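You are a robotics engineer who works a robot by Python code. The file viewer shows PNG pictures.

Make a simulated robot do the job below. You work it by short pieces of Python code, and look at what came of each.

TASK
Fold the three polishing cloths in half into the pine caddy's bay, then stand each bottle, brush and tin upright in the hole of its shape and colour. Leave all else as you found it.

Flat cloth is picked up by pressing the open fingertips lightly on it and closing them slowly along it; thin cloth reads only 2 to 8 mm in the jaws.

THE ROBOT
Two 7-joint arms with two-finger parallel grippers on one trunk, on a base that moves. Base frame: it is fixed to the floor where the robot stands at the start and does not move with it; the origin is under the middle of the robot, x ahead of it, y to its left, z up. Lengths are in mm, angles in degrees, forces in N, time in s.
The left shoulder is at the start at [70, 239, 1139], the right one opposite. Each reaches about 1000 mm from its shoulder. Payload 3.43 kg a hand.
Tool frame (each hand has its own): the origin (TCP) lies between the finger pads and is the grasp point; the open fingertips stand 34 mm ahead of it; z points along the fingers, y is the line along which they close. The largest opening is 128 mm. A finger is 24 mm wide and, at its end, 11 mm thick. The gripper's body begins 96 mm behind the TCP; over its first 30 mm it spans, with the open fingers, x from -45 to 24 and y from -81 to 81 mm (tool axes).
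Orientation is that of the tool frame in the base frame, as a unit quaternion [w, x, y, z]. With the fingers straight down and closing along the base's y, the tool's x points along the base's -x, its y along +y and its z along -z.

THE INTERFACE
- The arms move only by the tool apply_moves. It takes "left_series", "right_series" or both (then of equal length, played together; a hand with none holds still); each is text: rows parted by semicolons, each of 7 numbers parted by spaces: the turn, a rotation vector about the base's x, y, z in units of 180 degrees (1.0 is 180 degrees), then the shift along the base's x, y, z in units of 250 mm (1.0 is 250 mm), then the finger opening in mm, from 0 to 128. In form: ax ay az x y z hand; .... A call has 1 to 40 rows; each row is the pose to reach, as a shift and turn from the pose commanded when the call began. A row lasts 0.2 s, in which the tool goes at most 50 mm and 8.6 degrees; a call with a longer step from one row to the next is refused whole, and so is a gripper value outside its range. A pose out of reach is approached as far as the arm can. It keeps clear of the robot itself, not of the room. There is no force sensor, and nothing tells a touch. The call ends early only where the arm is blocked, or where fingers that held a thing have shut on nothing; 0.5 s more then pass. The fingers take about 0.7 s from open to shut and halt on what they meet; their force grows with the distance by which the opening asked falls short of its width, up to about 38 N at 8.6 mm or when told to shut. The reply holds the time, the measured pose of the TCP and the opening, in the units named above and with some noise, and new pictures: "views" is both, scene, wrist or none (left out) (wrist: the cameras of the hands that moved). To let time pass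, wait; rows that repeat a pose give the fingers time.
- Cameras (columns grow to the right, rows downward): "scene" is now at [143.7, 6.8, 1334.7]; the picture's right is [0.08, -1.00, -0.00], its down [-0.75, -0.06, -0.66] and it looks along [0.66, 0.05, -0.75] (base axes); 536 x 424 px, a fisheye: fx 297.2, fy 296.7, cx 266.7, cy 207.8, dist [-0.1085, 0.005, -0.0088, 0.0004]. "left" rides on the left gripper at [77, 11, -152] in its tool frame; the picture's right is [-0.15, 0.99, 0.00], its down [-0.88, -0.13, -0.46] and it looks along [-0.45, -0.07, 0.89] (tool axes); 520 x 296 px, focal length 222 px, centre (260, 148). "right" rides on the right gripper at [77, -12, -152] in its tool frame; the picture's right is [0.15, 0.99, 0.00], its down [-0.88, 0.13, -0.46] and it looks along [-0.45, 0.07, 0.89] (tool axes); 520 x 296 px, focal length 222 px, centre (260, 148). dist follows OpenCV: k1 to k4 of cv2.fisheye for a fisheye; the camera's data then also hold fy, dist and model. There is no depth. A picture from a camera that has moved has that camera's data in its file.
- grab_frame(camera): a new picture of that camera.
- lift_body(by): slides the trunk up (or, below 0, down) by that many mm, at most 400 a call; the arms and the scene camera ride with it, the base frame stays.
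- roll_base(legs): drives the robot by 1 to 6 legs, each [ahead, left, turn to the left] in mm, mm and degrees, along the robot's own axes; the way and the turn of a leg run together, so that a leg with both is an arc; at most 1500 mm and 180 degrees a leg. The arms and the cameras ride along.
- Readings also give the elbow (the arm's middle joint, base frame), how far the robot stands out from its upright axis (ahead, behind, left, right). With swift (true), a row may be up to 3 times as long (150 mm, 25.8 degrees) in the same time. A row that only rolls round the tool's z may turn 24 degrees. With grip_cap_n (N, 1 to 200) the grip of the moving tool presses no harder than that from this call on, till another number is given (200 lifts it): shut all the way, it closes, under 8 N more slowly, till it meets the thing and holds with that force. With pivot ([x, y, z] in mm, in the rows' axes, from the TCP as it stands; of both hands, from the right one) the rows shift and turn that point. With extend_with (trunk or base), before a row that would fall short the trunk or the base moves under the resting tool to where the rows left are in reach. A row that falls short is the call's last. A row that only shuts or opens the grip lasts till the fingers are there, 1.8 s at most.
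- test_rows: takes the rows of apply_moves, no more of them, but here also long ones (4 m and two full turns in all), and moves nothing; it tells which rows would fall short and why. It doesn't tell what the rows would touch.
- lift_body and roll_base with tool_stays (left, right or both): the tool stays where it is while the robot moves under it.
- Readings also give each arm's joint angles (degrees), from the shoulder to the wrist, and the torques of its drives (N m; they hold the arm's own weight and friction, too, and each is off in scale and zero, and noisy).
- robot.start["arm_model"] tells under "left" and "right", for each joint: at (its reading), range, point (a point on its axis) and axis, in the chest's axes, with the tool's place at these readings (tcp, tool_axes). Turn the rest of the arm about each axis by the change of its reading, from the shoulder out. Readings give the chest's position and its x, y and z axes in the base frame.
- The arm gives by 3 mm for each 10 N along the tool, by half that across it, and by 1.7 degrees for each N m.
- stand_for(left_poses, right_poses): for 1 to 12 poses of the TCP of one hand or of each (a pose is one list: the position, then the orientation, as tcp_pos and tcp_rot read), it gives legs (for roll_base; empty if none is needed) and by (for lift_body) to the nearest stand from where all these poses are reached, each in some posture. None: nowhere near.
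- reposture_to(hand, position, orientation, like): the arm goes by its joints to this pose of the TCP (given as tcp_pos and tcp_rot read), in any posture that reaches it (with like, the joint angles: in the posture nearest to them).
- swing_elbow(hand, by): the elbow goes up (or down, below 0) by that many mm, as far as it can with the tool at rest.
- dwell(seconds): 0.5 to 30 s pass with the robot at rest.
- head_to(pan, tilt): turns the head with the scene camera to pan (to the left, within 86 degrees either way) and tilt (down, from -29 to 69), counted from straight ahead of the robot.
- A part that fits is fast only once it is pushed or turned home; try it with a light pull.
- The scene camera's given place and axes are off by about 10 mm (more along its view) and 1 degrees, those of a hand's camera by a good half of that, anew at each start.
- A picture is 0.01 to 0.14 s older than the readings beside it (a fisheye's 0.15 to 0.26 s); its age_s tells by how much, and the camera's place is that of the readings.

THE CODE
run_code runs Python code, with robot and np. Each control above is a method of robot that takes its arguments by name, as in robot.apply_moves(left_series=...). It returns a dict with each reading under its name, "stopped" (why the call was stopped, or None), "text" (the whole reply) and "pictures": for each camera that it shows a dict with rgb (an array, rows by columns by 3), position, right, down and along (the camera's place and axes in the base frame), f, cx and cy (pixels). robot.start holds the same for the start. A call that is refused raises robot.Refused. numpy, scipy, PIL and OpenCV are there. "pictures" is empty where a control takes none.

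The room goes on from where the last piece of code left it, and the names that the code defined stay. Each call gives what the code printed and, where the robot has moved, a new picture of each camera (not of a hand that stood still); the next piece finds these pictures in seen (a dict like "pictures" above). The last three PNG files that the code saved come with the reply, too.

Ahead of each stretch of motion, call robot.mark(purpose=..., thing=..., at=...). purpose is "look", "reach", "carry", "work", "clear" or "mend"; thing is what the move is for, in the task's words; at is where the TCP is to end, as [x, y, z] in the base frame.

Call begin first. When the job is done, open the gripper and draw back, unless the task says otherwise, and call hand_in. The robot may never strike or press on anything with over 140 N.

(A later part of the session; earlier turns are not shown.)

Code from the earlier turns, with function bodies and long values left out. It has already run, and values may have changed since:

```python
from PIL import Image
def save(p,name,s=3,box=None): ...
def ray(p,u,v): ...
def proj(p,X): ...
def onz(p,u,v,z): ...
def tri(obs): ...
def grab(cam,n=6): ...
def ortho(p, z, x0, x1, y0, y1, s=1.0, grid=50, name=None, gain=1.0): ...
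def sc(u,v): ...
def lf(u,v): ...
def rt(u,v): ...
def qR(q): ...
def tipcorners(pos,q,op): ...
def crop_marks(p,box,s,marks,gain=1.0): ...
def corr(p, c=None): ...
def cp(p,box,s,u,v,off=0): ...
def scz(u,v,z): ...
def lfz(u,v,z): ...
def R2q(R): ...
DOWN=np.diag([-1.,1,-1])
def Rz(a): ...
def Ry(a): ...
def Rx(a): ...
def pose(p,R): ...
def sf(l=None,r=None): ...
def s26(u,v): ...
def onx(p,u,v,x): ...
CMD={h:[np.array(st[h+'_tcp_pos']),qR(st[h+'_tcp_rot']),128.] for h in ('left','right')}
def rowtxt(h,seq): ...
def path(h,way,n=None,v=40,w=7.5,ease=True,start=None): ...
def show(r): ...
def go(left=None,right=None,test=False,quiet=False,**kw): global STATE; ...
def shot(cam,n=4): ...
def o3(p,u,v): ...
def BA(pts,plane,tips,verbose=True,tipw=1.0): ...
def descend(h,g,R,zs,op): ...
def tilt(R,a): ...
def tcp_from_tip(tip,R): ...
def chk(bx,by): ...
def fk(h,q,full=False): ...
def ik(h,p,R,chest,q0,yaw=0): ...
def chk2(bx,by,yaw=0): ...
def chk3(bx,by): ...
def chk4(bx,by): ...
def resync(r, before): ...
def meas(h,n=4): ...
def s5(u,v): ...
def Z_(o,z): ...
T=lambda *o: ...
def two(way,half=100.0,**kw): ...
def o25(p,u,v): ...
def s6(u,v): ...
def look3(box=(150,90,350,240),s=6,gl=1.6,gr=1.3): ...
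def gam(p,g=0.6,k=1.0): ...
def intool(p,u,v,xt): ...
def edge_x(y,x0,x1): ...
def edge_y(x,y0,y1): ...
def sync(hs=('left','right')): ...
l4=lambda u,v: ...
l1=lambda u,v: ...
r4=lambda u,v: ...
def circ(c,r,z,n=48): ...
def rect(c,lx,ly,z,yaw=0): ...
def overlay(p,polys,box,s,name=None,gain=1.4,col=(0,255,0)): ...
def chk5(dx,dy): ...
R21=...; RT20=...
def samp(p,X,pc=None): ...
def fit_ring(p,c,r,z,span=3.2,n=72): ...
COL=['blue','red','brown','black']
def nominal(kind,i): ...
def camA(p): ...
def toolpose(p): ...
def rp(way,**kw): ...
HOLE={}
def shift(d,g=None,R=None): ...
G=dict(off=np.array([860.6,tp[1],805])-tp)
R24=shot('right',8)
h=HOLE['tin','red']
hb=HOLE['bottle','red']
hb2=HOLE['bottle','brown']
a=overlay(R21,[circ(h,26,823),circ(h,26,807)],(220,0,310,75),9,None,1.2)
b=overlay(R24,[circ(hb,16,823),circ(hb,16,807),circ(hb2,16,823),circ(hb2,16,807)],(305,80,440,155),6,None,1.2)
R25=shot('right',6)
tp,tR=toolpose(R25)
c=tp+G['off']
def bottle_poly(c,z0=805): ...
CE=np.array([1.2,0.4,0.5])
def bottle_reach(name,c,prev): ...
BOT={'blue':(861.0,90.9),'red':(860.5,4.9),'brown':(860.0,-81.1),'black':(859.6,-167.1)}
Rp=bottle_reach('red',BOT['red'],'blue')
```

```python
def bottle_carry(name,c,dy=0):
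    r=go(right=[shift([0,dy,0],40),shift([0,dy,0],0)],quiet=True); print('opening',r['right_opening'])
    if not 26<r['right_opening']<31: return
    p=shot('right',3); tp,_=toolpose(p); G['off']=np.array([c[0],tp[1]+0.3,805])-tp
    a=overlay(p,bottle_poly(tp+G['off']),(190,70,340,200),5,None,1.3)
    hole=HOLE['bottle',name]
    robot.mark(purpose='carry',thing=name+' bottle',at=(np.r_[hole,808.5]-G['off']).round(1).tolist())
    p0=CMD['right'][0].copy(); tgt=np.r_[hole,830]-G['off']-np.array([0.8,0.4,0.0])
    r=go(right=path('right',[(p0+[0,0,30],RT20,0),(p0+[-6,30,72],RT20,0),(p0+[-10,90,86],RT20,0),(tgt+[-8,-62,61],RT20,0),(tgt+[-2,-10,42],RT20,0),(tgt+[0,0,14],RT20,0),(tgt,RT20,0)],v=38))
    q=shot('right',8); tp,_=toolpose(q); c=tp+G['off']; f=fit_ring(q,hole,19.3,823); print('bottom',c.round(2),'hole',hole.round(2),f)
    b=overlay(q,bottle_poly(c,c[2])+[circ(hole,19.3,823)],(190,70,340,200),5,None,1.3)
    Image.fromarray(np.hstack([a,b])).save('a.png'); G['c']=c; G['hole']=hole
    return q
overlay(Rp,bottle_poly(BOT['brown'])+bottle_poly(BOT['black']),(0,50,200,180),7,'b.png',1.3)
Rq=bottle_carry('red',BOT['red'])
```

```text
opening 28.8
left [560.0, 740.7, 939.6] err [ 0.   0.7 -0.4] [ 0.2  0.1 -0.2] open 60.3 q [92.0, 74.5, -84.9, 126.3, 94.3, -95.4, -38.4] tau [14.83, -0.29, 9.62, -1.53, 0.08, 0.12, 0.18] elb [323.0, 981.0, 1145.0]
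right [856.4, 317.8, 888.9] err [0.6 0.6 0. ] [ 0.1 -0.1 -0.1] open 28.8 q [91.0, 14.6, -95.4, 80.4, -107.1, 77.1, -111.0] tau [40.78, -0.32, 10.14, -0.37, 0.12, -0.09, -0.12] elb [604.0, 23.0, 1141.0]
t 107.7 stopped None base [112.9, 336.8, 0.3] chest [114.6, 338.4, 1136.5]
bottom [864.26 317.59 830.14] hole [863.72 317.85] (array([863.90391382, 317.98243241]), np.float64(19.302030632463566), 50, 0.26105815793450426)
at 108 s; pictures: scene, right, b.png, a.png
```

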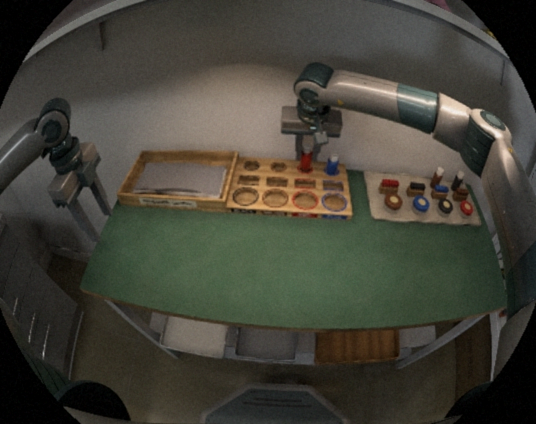

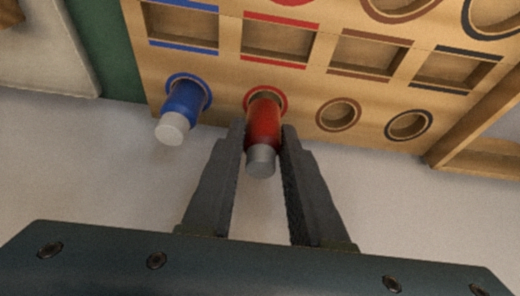

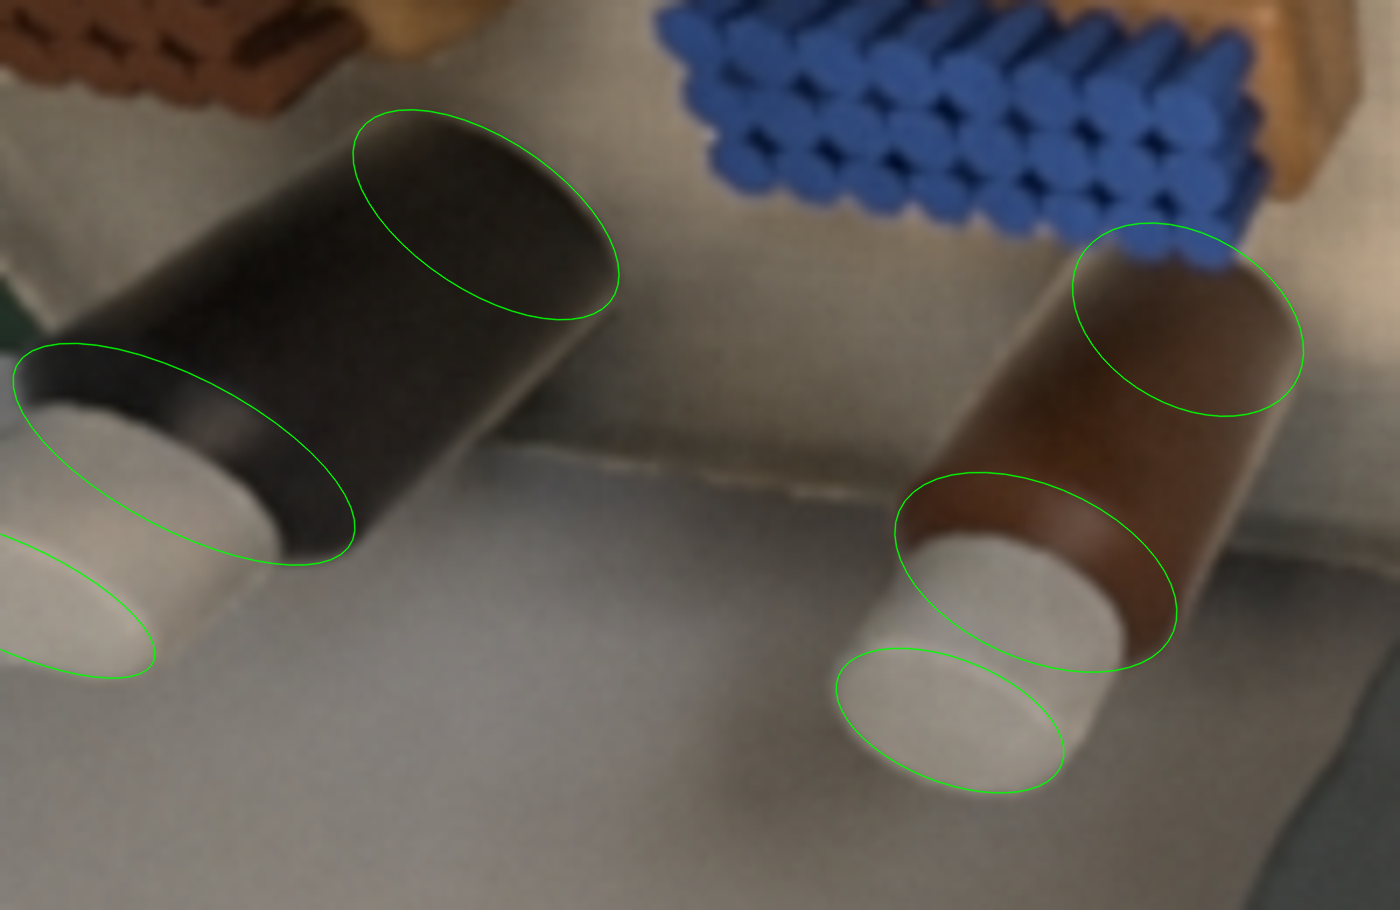

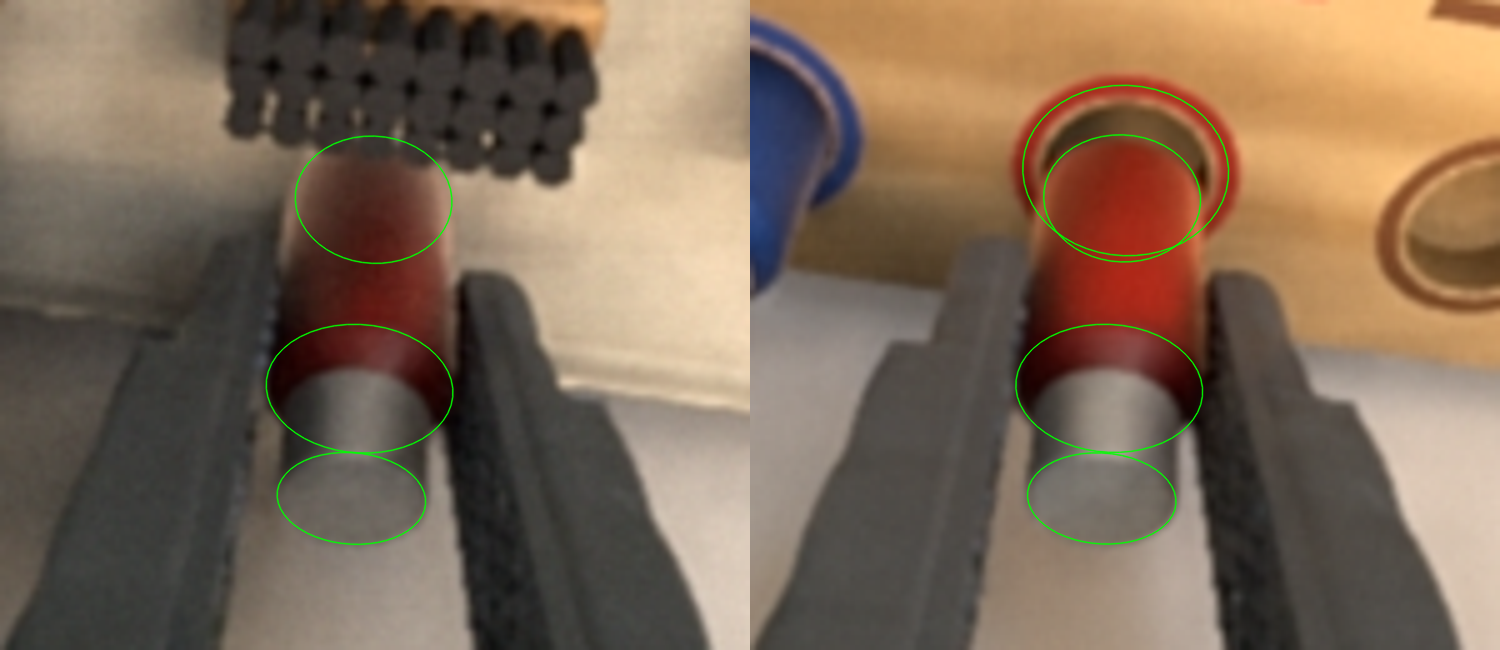

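```python
def lower(zfloor=807.5,steps=(0.2,0.48,0.78,1.0),extra=(0,0)):
    d=np.r_[G['hole']-G['c'][:2]+extra,0]; dz=zfloor-G['c'][2]
    r=go(right=[shift(d+[0,0,dz*s]) for s in steps])
    q=shot('right',3); c=toolpose(q)[0]+G['off']; print('seated at',c.round(2),'hole',G['hole'].round(2))
    save(np.clip(q['rgb']*1.3,0,255),'b.png',4,(150,40,380,220))
    return (not r['stopped']) and c[2]<zfloor+2.6
if lower(): Rp=bottle_reach('brown',BOT['brown'],'red')
```

```text
left [559.8, 740.6, 939.8] err [-0.2  0.6 -0.2] [ 0.2 -0.  -0.2] open 60.3 q [92.0, 74.5, -84.9, 126.3, 94.3, -95.4, -38.4] tau [13.75, -1.06, 9.59, -2.11, 0.18, 0.13, 0.09] elb [323.0, 981.0, 1145.0]
right [855.3, 317.3, 867.5] err [ 0.  -0.1  1.3] [ 0.1 -0.  -0.1] open 28.8 q [89.4, 14.6, -96.2, 80.3, -108.4, 75.7, -110.5] tau [37.59, -0.83, 8.97, -0.82, 0.04, -0.08, -0.1] elb [604.0, 23.0, 1129.0]
t 108.8 stopped None base [112.9, 336.8, 0.3] chest [114.3, 338.4, 1136.5]
seated at [863.13 317.26 808.91] hole [863.72 317.85]
left [560.0, 739.9, 940.0] err [ 0.  -0.1  0. ] [ 0.2  0.1 -0.2] open 60.3 q [92.1, 74.5, -84.8, 126.1, 94.4, -95.5, -38.6] tau [14.04, -0.98, 10.17, -1.8, 0.25, 0.13, 0.09] elb [323.0, 981.0, 1144.0]
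right [851.6, -81.9, 863.7] err [-0.2 -0.4 -0.2] [ 0.   0.1 -0.1] open 47.9 q [89.1, 53.4, -96.0, 84.1, -101.0, 66.2, -146.0] tau [33.42, -0.92, 10.19, -0.36, 0.15, -0.18, -0.05] elb [464.0, -226.0, 1128.0]
t 114.2 stopped None base [112.9, 336.8, 0.3] chest [114.1, 336.7, 1135.0]
[852.20351745 -82.39700132 863.99212894] [ 0.43220232 -0.89700132  0.04257983]
at 114 s; pictures: scene, right, b.png, a.png
```

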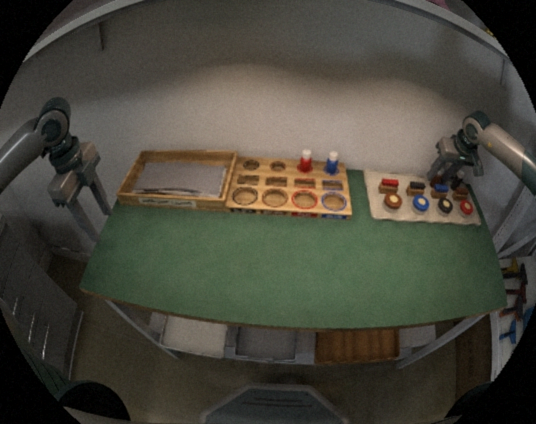

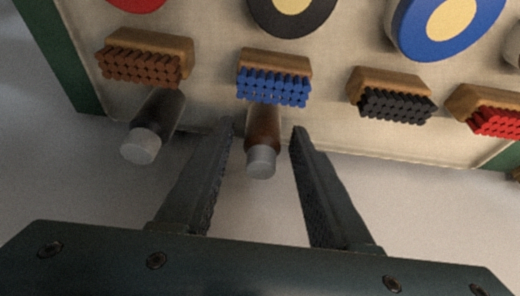

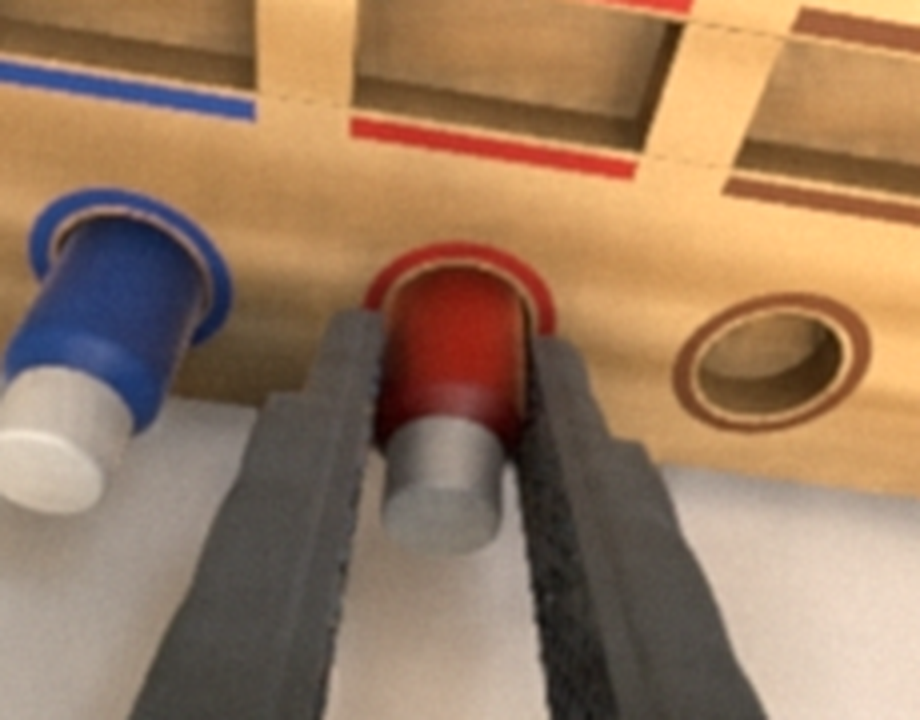

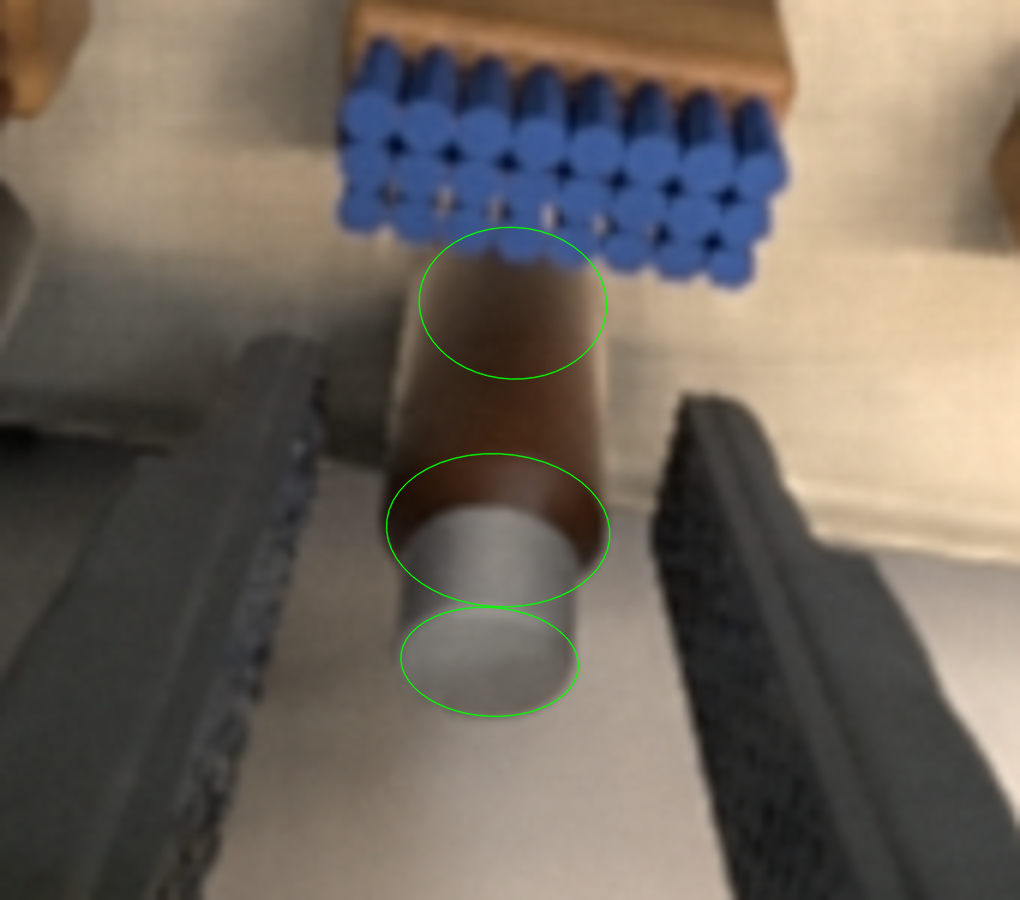

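```python
Rq=bottle_carry('brown',(860.2,-81.5),dy=0.6)
```

```text
opening 29.0
left [560.1, 740.7, 939.6] err [ 0.1  0.7 -0.4] [ 0.2  0.1 -0.2] open 60.3 q [92.3, 74.4, -84.7, 126.3, 94.6, -95.8, -38.3] tau [14.26, -0.51, 10.16, -2.12, 0.06, 0.02, 0.13] elb [323.0, 981.0, 1143.0]
right [856.5, 388.2, 889.6] err [0.4 0.1 0.3] [-0.1  0.1 -0. ] open 28.8 q [91.5, 5.5, -95.7, 72.4, -105.8, 77.7, -110.1] tau [40.47, -0.3, 9.31, -0.89, 0.01, -0.17, -0.1] elb [611.0, 90.0, 1142.0]
t 121.4 stopped None base [112.9, 336.8, 0.3] chest [114.7, 338.7, 1133.5]
bottom [864.67 388.14 830.65] hole [864.2 388.8] (array([864.56619426, 389.1624301 ]), np.float64(19.426362772420998), 49, 0.3532984129109208)
at 121 s; pictures: scene, right, a.png
```

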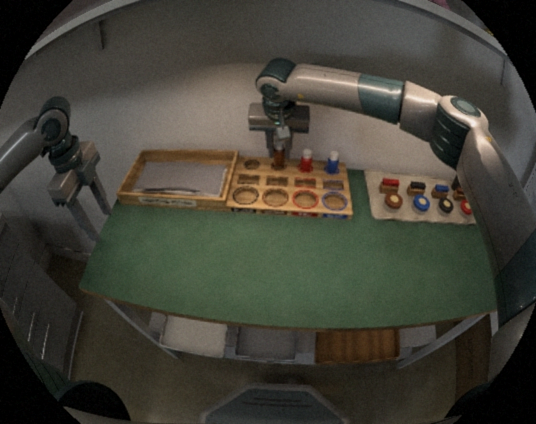

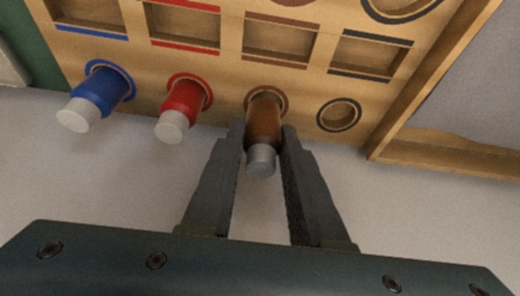

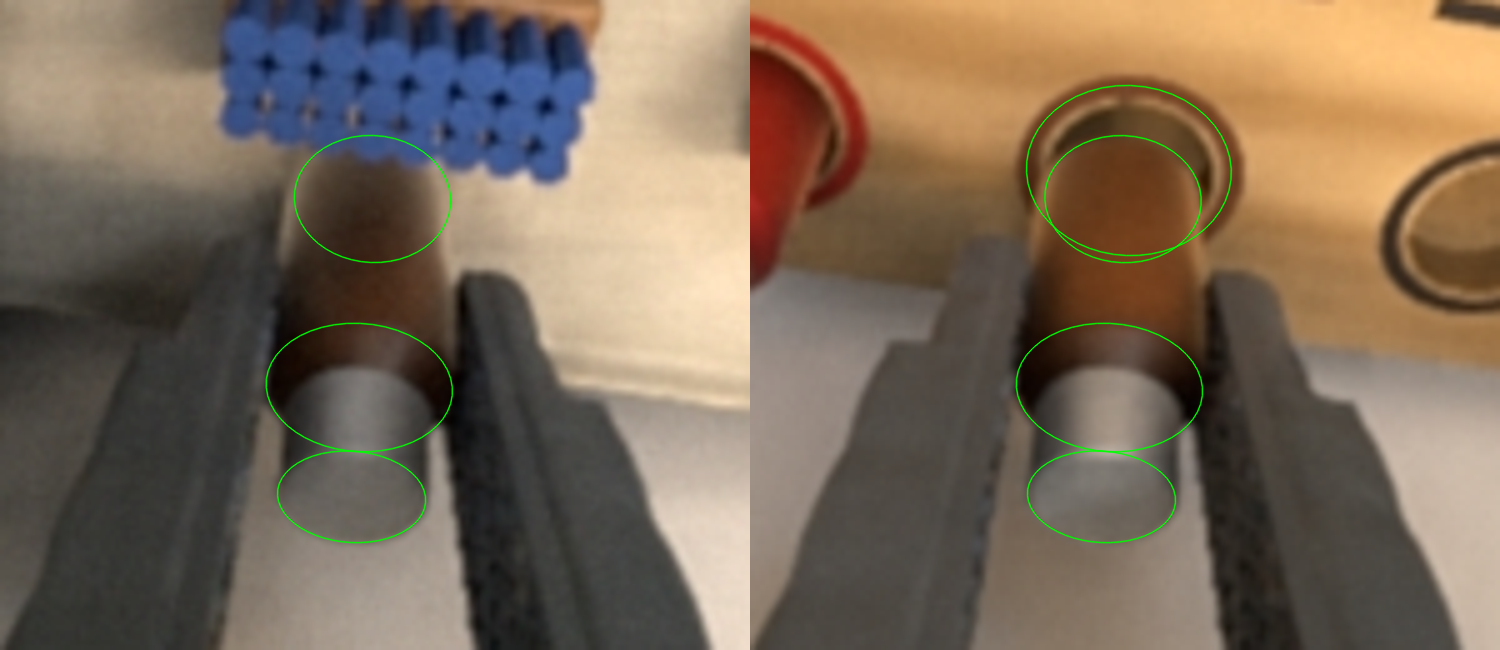

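```python
if lower(808,extra=(0.4,0.4)): Rp=bottle_reach('black',(859.8,-167.3),'brown')
```

```text
left [560.0, 740.7, 939.6] err [ 0.   0.7 -0.4] [ 0.2  0.1 -0.2] open 60.3 q [92.3, 74.4, -84.7, 126.3, 94.6, -95.8, -38.3] tau [14.11, -0.85, 9.97, -1.65, 0.14, -0.01, 0.18] elb [323.0, 981.0, 1143.0]
right [856.4, 388.8, 868.0] err [ 0.4 -0.4  1.4] [-0.1  0.1 -0. ] open 29.0 q [89.9, 5.3, -96.6, 72.1, -107.1, 76.3, -109.7] tau [38.53, -0.51, 8.77, -0.47, 0.11, -0.13, -0.06] elb [611.0, 92.0, 1129.0]
t 122.6 stopped None base [112.9, 336.8, 0.3] chest [114.6, 338.8, 1133.5]
seated at [864.4  388.62 808.89] hole [864.2 388.8]
left [560.0, 739.7, 940.1] err [ 0.  -0.3  0.1] [ 0.2  0.1 -0.2] open 60.3 q [92.2, 74.5, -85.2, 126.2, 94.3, -95.3, -38.6] tau [14.83, -1.57, 10.31, -1.89, 0.19, -0.02, 0.13] elb [323.0, 981.0, 1145.0]
right [851.6, -168.3, 864.0] err [ 0.  -0.6  0.1] [-0.2  0.2 -0. ] open 47.9 q [88.3, 57.4, -95.1, 75.9, -96.5, 64.8, -159.2] tau [31.25, -0.45, 9.74, -0.4, 0.16, -0.28, -0.06] elb [441.0, -245.0, 1126.0]
t 129.0 stopped None base [112.9, 336.8, 0.3] chest [114.1, 336.5, 1136.4]
[ 852.18384781 -168.72678721  864.32169791] [ 0.61253268 -1.02678721  0.3721488 ]
at 129 s; pictures: scene, right, b.png, a.png
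```

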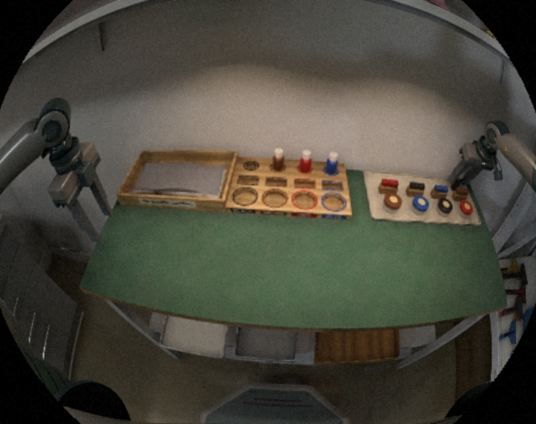

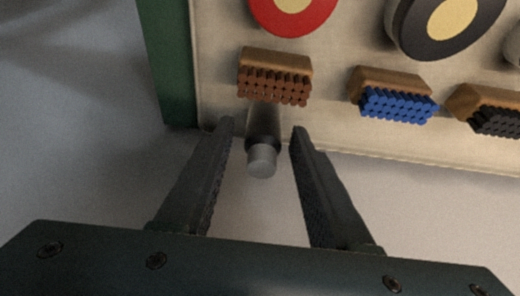

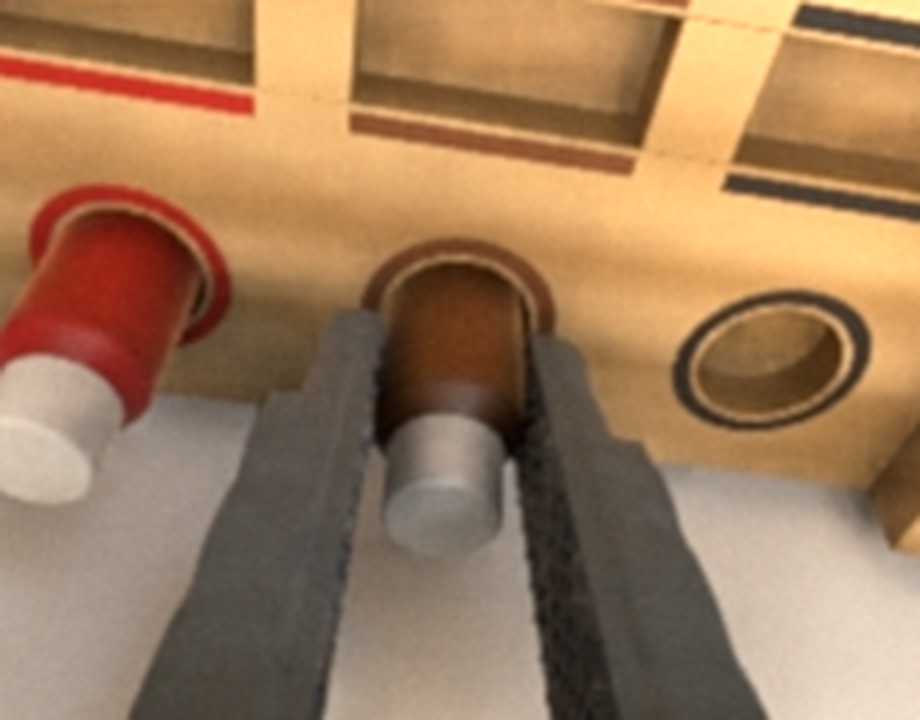

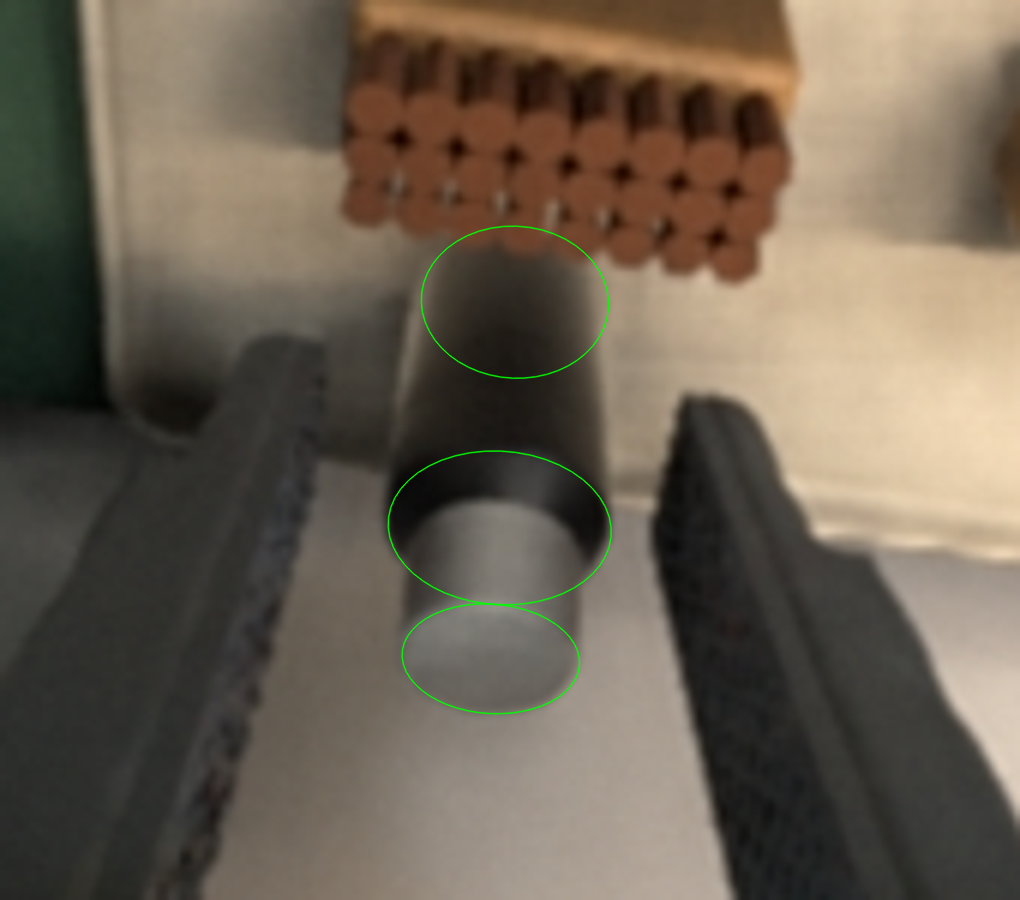

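```python
print('divider face',Z_(o3(R21,1426,68),823),Z_(o3(R21,1113,481),823))
Rq=bottle_carry('black',(859.6,-167.3),dy=1.1)
```

```text
divider face [713.2 500.3 823. ] [900.3 502.9 823. ]
opening 28.8
left [560.1, 740.8, 939.6] err [ 0.1  0.8 -0.4] [ 0.2  0.1 -0.2] open 60.3 q [92.3, 74.4, -85.2, 126.3, 94.3, -95.4, -38.3] tau [13.39, -0.43, 10.35, -2.1, 0.09, 0.0, 0.06] elb [323.0, 981.0, 1145.0]
right [856.5, 460.5, 888.3] err [-0.   1.5 -0.5] [ 0.1 -0.  -0.1] open 28.8 q [91.1, -4.3, -96.3, 61.8, -104.8, 76.8, -110.7] tau [39.64, -0.12, 8.63, -0.75, 0.0, -0.18, -0.1] elb [606.0, 164.0, 1141.0]
t 136.2 stopped None base [112.9, 336.8, 0.3] chest [114.7, 339.1, 1136.4]
bottom [864.54 460.37 829.82] hole [864.68 459.74] (array([864.85736684, 460.04313004]), np.float64(19.381146860894248), 49, 0.2598397091600219)
at 136 s; pictures: scene, right, a.png
```

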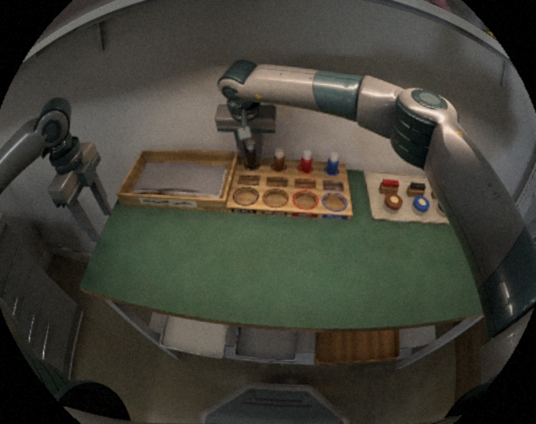

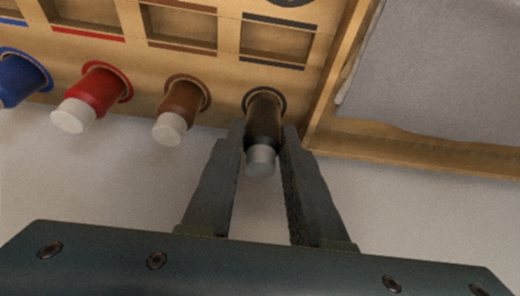

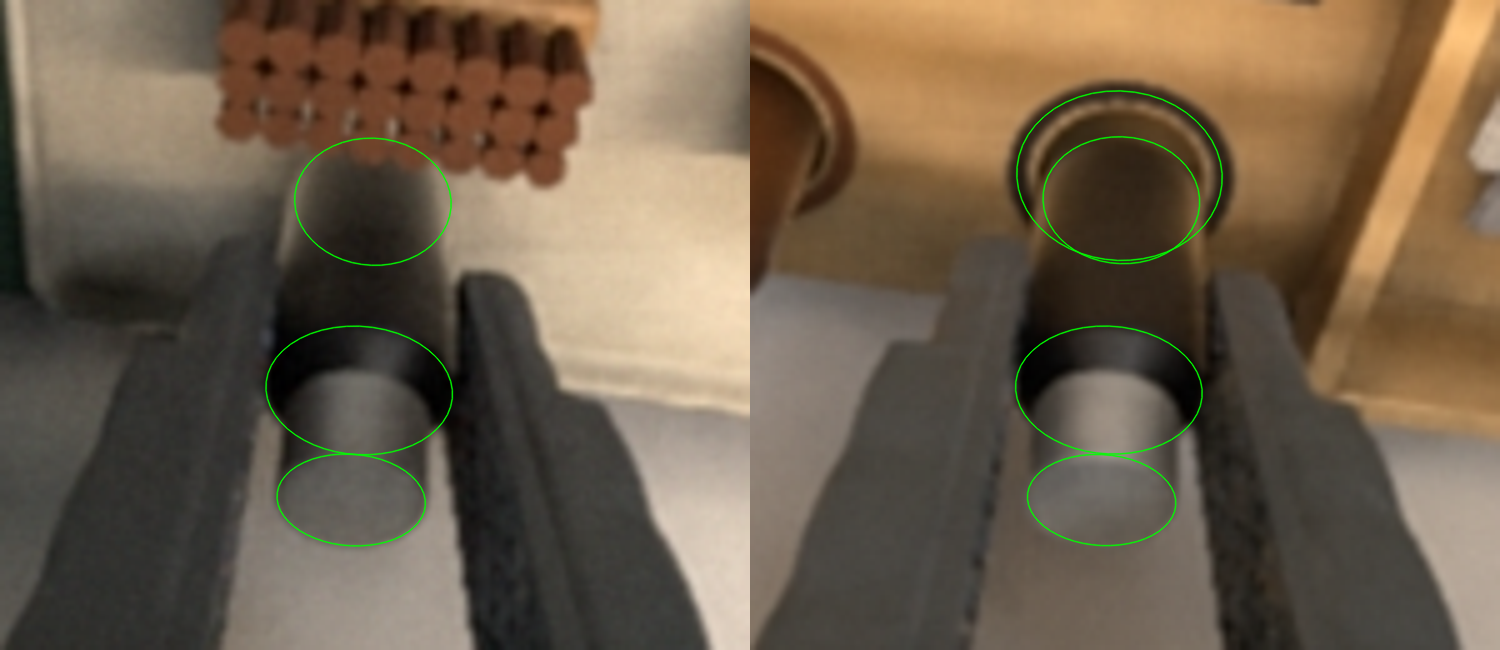

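```python
BR={'red':(814.8,90.9),'black':(814.3,4.9),'blue':(813.9,-81.3),'brown':(813.4,-167.3)}
TIN={'brown':(761.3,91.2),'blue':(760.8,5.2),'black':(760.4,-81.0),'red':(760.0,-167.0)}
RV=Rz(-90.3)@DOWN
def brush_poly(c,z0=805,yaw=-0.3): return [rect(c,20,50,z0,yaw),rect(c,20,50,z0+25,yaw),rect(c,19,48,z0+40,yaw)]
def tin_poly(c,z0=805): return [circ(c,24,z0),circ(c,24.8,z0+18.5),circ(c,24.8,z0+28.5),circ(c,11,z0+28.8)]
if lower(808,extra=(0.3,0.3)):
    robot.mark(purpose='clear',thing='black bottle',at=(CMD['right'][0]+[-16,0,56]).round(1).tolist())
    tip=CMD['right'][0]+34*RT20[:,2]
    go(right=[shift([0,0,0],44)]+rp([(tip+[-6,0,25],RT20,44),(tip+[-16,0,54],RT20,44)],v=30,ease=False),quiet=True)
    g=np.r_[BR['red'],854]-[0.8,0.3,0.3]
    robot.mark(purpose='reach',thing='red brush',at=[814.8,90.9,855])
    w=rp([([820,410,898],Rz(-14)@tilt(DOWN,17),40),([805,170,890],Rz(-76)@tilt(DOWN,3),30),(g+[-1,12,14],RV,28),(g,RV,28)],v=38)
    go(right=w,test=True); r=go(right=w)
    Rp=shot('right',8); print(toolpose(Rp)[0],toolpose(Rp)[0]-CMD['right'][0])
    overlay(Rp,brush_poly(BR['red'])+tin_poly(TIN['brown'])+brush_poly(BR['black'])+tin_poly(TIN['blue']),(150,50,350,240),6,'a.png',1.3)
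```

```text
left [560.0, 740.7, 939.6] err [ 0.   0.7 -0.4] [ 0.2  0.1 -0.2] open 60.3 q [92.3, 74.4, -85.2, 126.3, 94.3, -95.4, -38.3] tau [14.46, -0.67, 9.86, -2.49, 0.14, 0.11, 0.0] elb [323.0, 981.0, 1145.0]
right [857.4, 459.2, 867.4] err [0.5 0.5 0.5] [ 0.2 -0.  -0.1] open 28.8 q [89.5, -4.3, -97.2, 61.3, -105.8, 75.4, -110.5] tau [39.8, -0.81, 8.4, -1.08, -0.04, -0.17, -0.1] elb [606.0, 164.0, 1129.1]
t 137.4 stopped None base [112.9, 336.8, 0.3] chest [114.5, 339.1, 1136.4]
seated at [865.44 459.05 808.83] hole [864.68 459.74]
every row is in reach
left [560.0, 740.5, 939.7] err [ 0.   0.5 -0.3] [ 0.2  0.1 -0.2] open 60.3 q [92.2, 74.6, -85.2, 126.2, 94.3, -95.3, -38.6] tau [14.37, -1.62, 10.61, -1.64, 0.1, 0.14, 0.1] elb [322.0, 981.0, 1145.0]
right [813.9, 90.5, 888.1] err [-0.1 -0.1  0.4] [ 0.2  0.1 -0.3] open 27.3 q [89.0, 35.9, -89.8, 80.5, -90.7, 89.3, -44.6] tau [37.56, -0.7, 9.44, -0.3, 0.26, 0.02, -0.05] elb [548.0, -125.0, 1130.0]
t 142.6 stopped None base [112.9, 336.8, 0.3] chest [114.4, 337.5, 1136.4]
[813.71948217  90.57463189 888.07156859] [-0.28051783 -0.02536811  0.37156859]
at 143 s; pictures: scene, right, b.png, a.png
```

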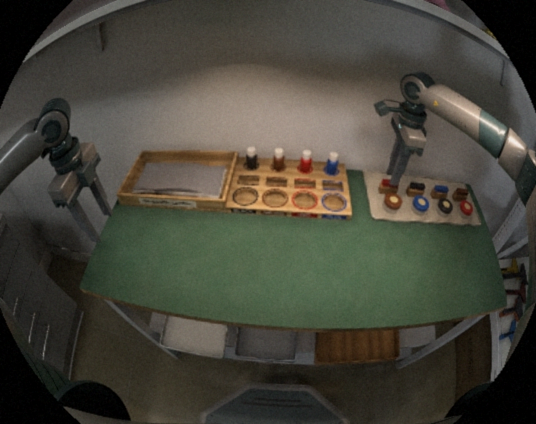

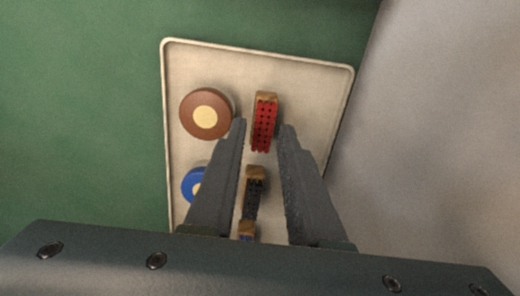

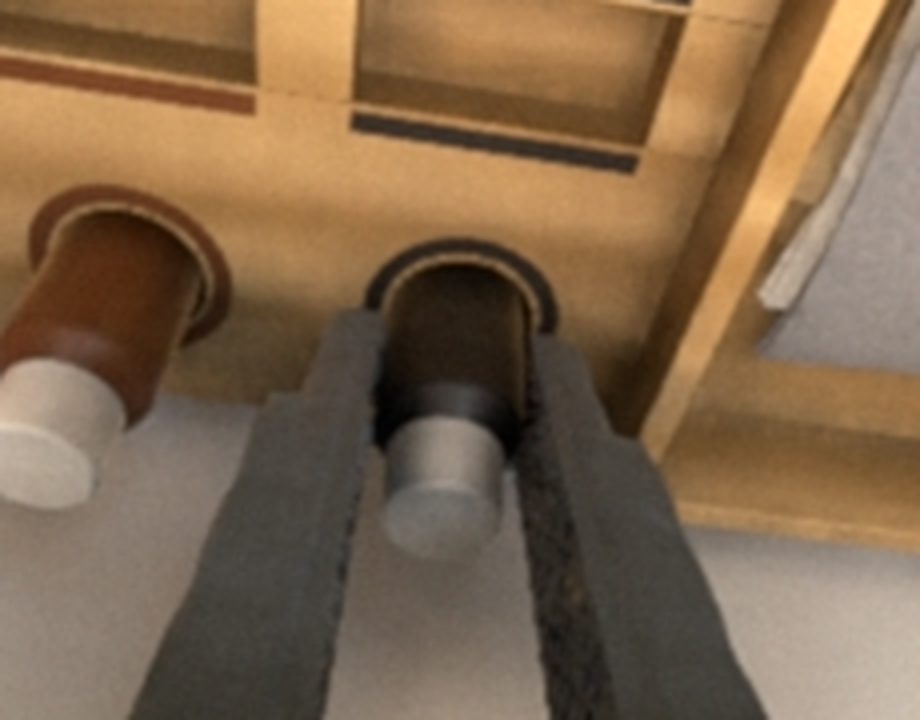

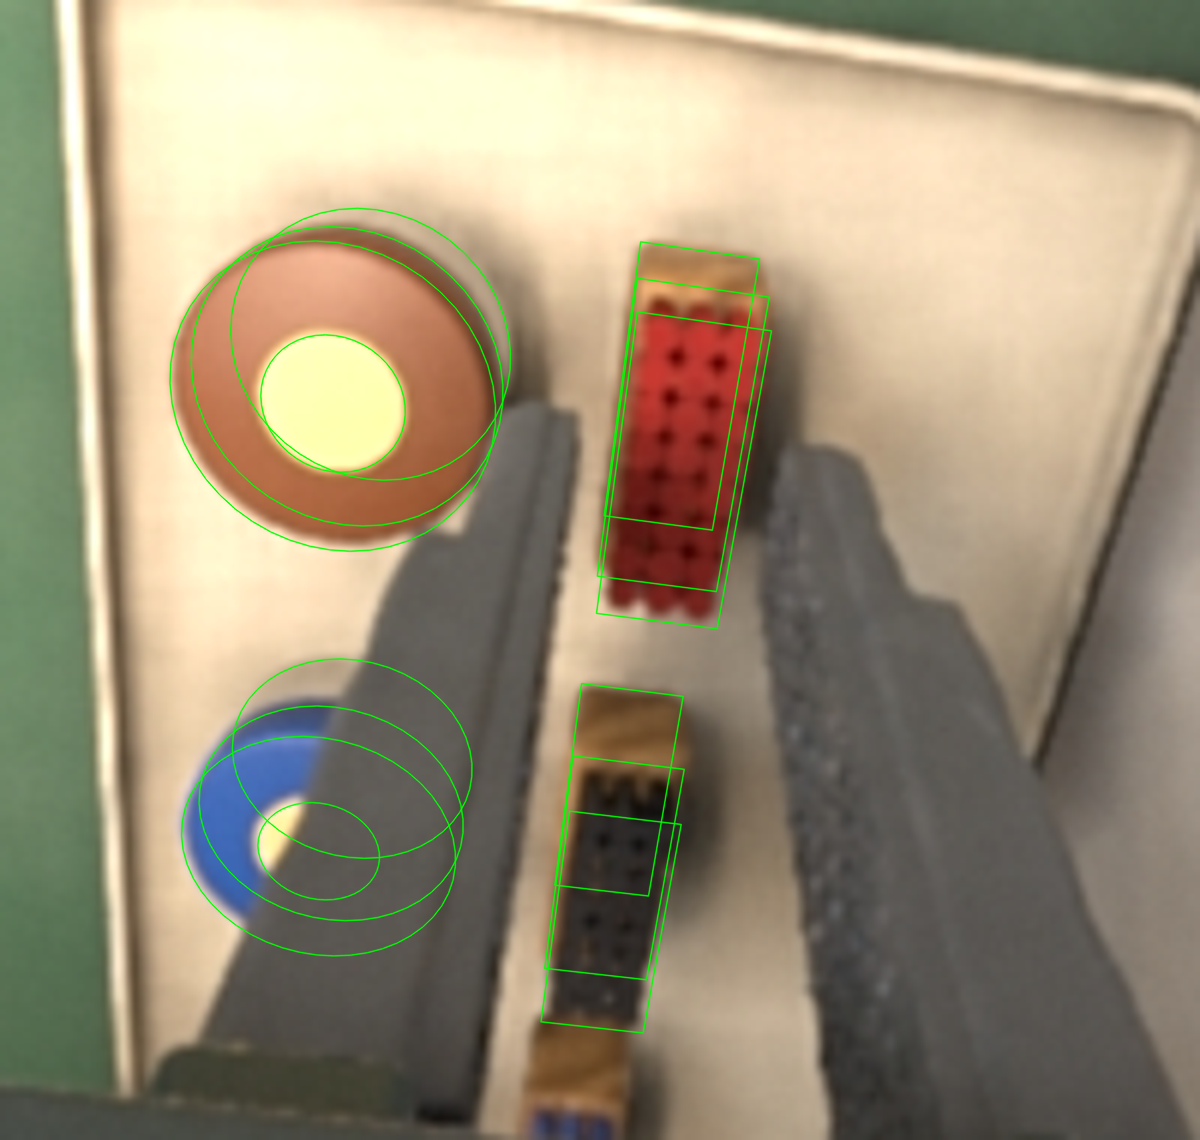

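```python
for i,k in enumerate(COL): HOLE['brush',k]=(HOLE['tin',k]+HOLE['bottle',k])/2-[0.75,0]
def ring_offset(q):
    ds=[]
    for kind,r0 in (('tin',29.3),):
        for k in COL:
            f=fit_ring(q,HOLE[kind,k],r0,823)
            if f and f[3]<0.3: ds.append(f[0]-HOLE[kind,k]); print('  ring',kind,k,(f[0]-HOLE[kind,k]).round(2),round(f[1],2),f[2],round(f[3],2))
    return np.mean(ds,0) if ds else np.zeros(2)
def brush_grip(c,p):
    tp=toolpose(p)[0]; d=np.r_[np.array(c)-tp[:2],0]; dz=821.2+34-tp[2]
    r=go(right=[shift(d+[0,0,dz*s]) for s in (0.25,0.6,0.87,1.0)]+[shift(d+[0,0,dz],0)],quiet=True)
    print('opening',r['right_opening'],r['right_tcp_pos'])
    q=shot('right',4); tp=toolpose(q)[0]; G['off']=np.array([tp[0],c[1],805])-tp
    return overlay(q,brush_poly(tp+G['off']),(195,70,335,200),5,None,1.2),r['right_opening']
def brush_carry(name,a):
    hole=HOLE['brush',name]
    robot.mark(purpose='carry',thing=name+' brush',at=(np.r_[hole,808.9]-G['off']).round(1).tolist())
    p0=CMD['right'][0].copy(); tgt=np.r_[hole,830]-G['off']-np.array([0.0,0.4,0.0])
    r=go(right=path('right',[(p0+[0,0,28],RV,0),(p0+[-2,18,52],RV,0),(p0+[-5,60,60],RV,0),(tgt+[0,-50,35],RV,0),(tgt+[0,-8,28],RV,0),(tgt+[0,0,11],RV,0),(tgt,RV,0)],v=36))
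    q=shot('right',8); tp,_=toolpose(q); c=tp+G['off']; o=ring_offset(q); print('bottom',c.round(2),'hole',hole.round(2),'local offset',o.round(2))
    b=overlay(q,brush_poly(c,c[2])[:2]+[rect(hole,23,53.5,823,-0.35)],(195,70,335,200),5,None,1.2)
    Image.fromarray(np.hstack([a,b])).save('a.png'); G['c']=c; G['hole']=hole; G['o']=o
    return q
a,op=brush_grip((814.8,91.3),Rp)
if 17<op<23: Rq=brush_carry('red',a)
else: Image.fromarray(a).save('a.png')
```

```text
opening 21.2 [815.6, 90.9, 854.6]
left [559.9, 740.6, 939.8] err [-0.1  0.6 -0.2] [ 0.2  0.1 -0.2] open 60.3 q [92.8, 74.5, -85.7, 126.3, 94.4, -95.3, -38.4] tau [13.27, -0.59, 9.66, -2.43, 0.18, 0.19, 0.04] elb [323.0, 981.0, 1146.0]
right [806.1, 317.9, 880.2] err [-0.   0.3  0.4] [-0.1  0.1 -0.3] open 21.2 q [89.2, 12.3, -91.4, 72.3, -90.4, 88.2, -29.2] tau [39.97, -0.65, 9.38, -0.26, 0.25, -0.08, -0.06] elb [607.0, 40.0, 1130.0]
t 147.9 stopped None base [112.9, 336.8, 0.3] chest [114.6, 338.4, 1135.8]
  ring tin blue [-0.51  1.21] 29.19 43 0.1
  ring tin red [-0.49  1.01] 29.22 72 0.06
  ring tin brown [-0.45  0.8 ] 29.19 50 0.06
bottom [806.03 318.35 830.45] hole [806.13 318.31] local offset [-0.48  1.01]
at 148 s; pictures: scene, right, a.png
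```

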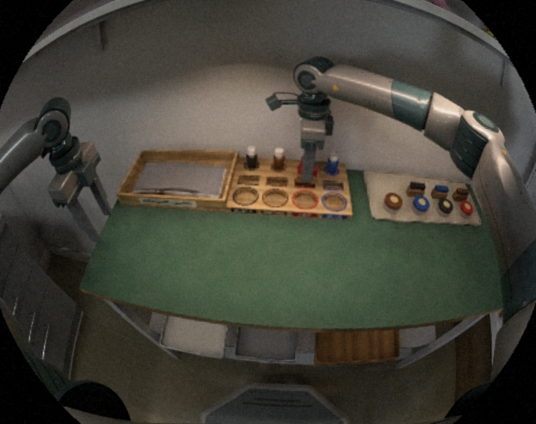

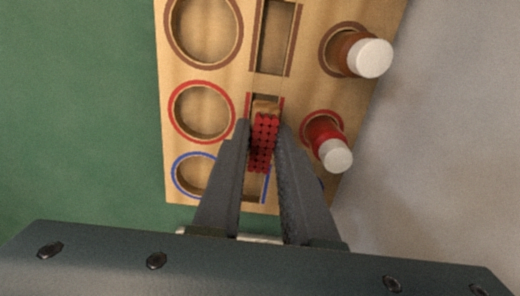

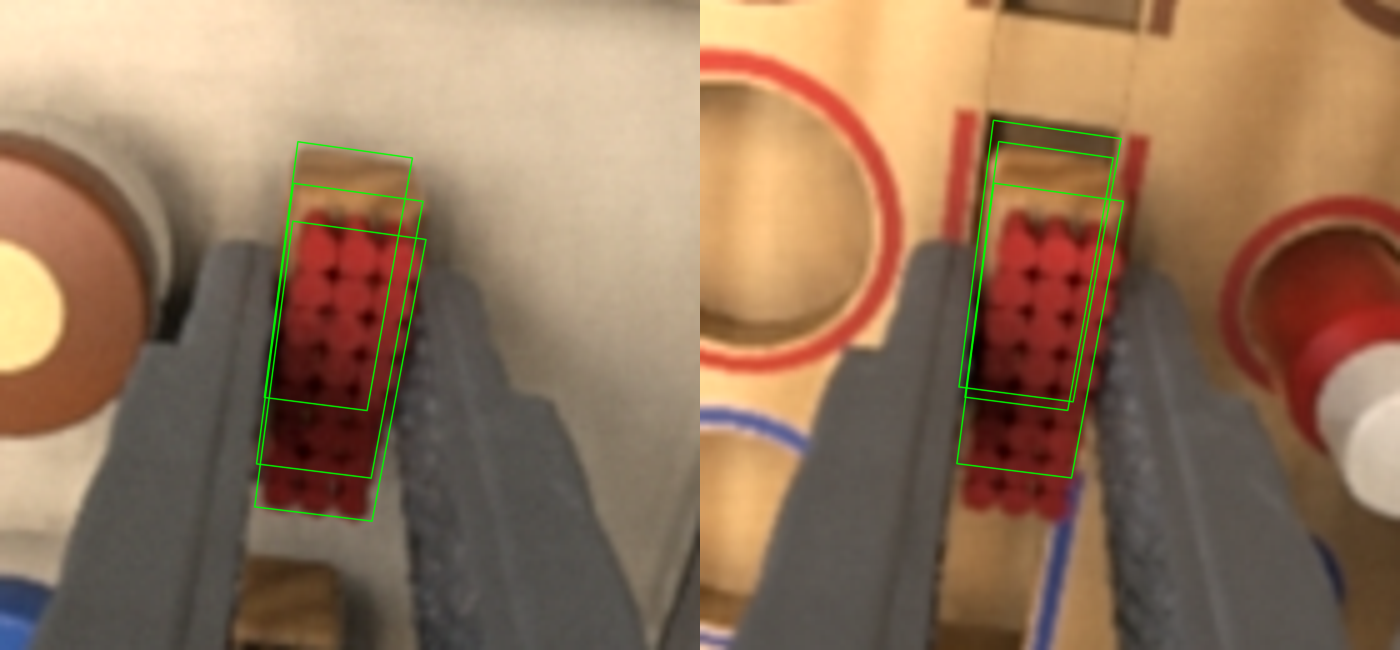

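```python
def vreach(name,kind,c,prev,op_rel,op,zh,polys):
    robot.mark(purpose='clear',thing=prev,at=(CMD['right'][0]+[0,0,36]).round(1).tolist())
    tip=CMD['right'][0]+34*RV[:,2]
    go(right=[shift([0,0,0],op_rel)]+rp([(tip+[0,0,14],RV,op_rel),(tip+[0,-3,36],RV,op_rel)],v=22,ease=False),quiet=True)
    g=np.r_[c,zh]-[0,-0.5*(c[1]<-40),0.3]
    robot.mark(purpose='reach',thing=name+' '+kind,at=[c[0],c[1],855])
    r=go(right=rp([(tip+[0,-50,44],RV,op_rel),(g+[-2,50,16],RV,op),(g+[0,8,6],RV,op),(g,RV,op)],v=40))
    p=shot('right',8); print(toolpose(p)[0],toolpose(p)[0]-CMD['right'][0])
    overlay(p,polys,(170,55,350,205),6,'a.png',1.15)
    return p
if lower(808,extra=G['o']+[0.2,0.2]): Rp=vreach('black','brush',BR['black'],'red brush',29,29,854,brush_poly((814.3,5.3))+tin_poly(TIN['blue']))
```

```text
left [559.8, 740.7, 939.7] err [-0.2  0.7 -0.3] [ 0.2  0.1 -0.2] open 60.3 q [92.8, 74.5, -85.8, 126.3, 94.4, -95.2, -38.4] tau [14.27, -1.17, 10.15, -2.13, 0.11, 0.07, 0.13] elb [323.0, 981.0, 1146.0]
right [806.3, 318.9, 858.3] err [0.4 0.2 0.9] [ 0.   0.  -0.2] open 21.2 q [87.6, 12.0, -92.1, 71.8, -91.6, 86.6, -29.3] tau [38.93, -0.82, 8.51, -0.14, 0.24, -0.07, -0.06] elb [607.0, 42.0, 1117.0]
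t 149.1 stopped None base [112.9, 336.8, 0.3] chest [114.4, 338.4, 1135.8]
seated at [806.23 319.39 808.55] hole [806.13 318.31]
left [560.0, 740.2, 939.8] err [ 0.   0.2 -0.2] [ 0.2  0.1 -0.2] open 60.3 q [92.7, 74.6, -85.8, 126.2, 94.4, -95.2, -38.6] tau [14.0, -1.01, 10.25, -1.79, 0.24, -0.03, 0.16] elb [322.0, 981.0, 1145.0]
right [814.2, 5.0, 887.9] err [-0.1  0.1  0.2] [ 0.   0.2 -0.2] open 29.4 q [89.0, 42.7, -89.7, 78.6, -90.7, 89.3, -53.3] tau [35.79, -0.17, 9.41, -0.28, 0.26, -0.05, -0.1] elb [519.0, -168.0, 1130.0]
t 152.9 stopped None base [112.9, 336.8, 0.3] chest [114.3, 337.1, 1135.7]
[814.09782099   5.14935943 887.89872125] [-0.20217901  0.24935943  0.19872125]
at 153 s; pictures: scene, right, b.png, a.png
```

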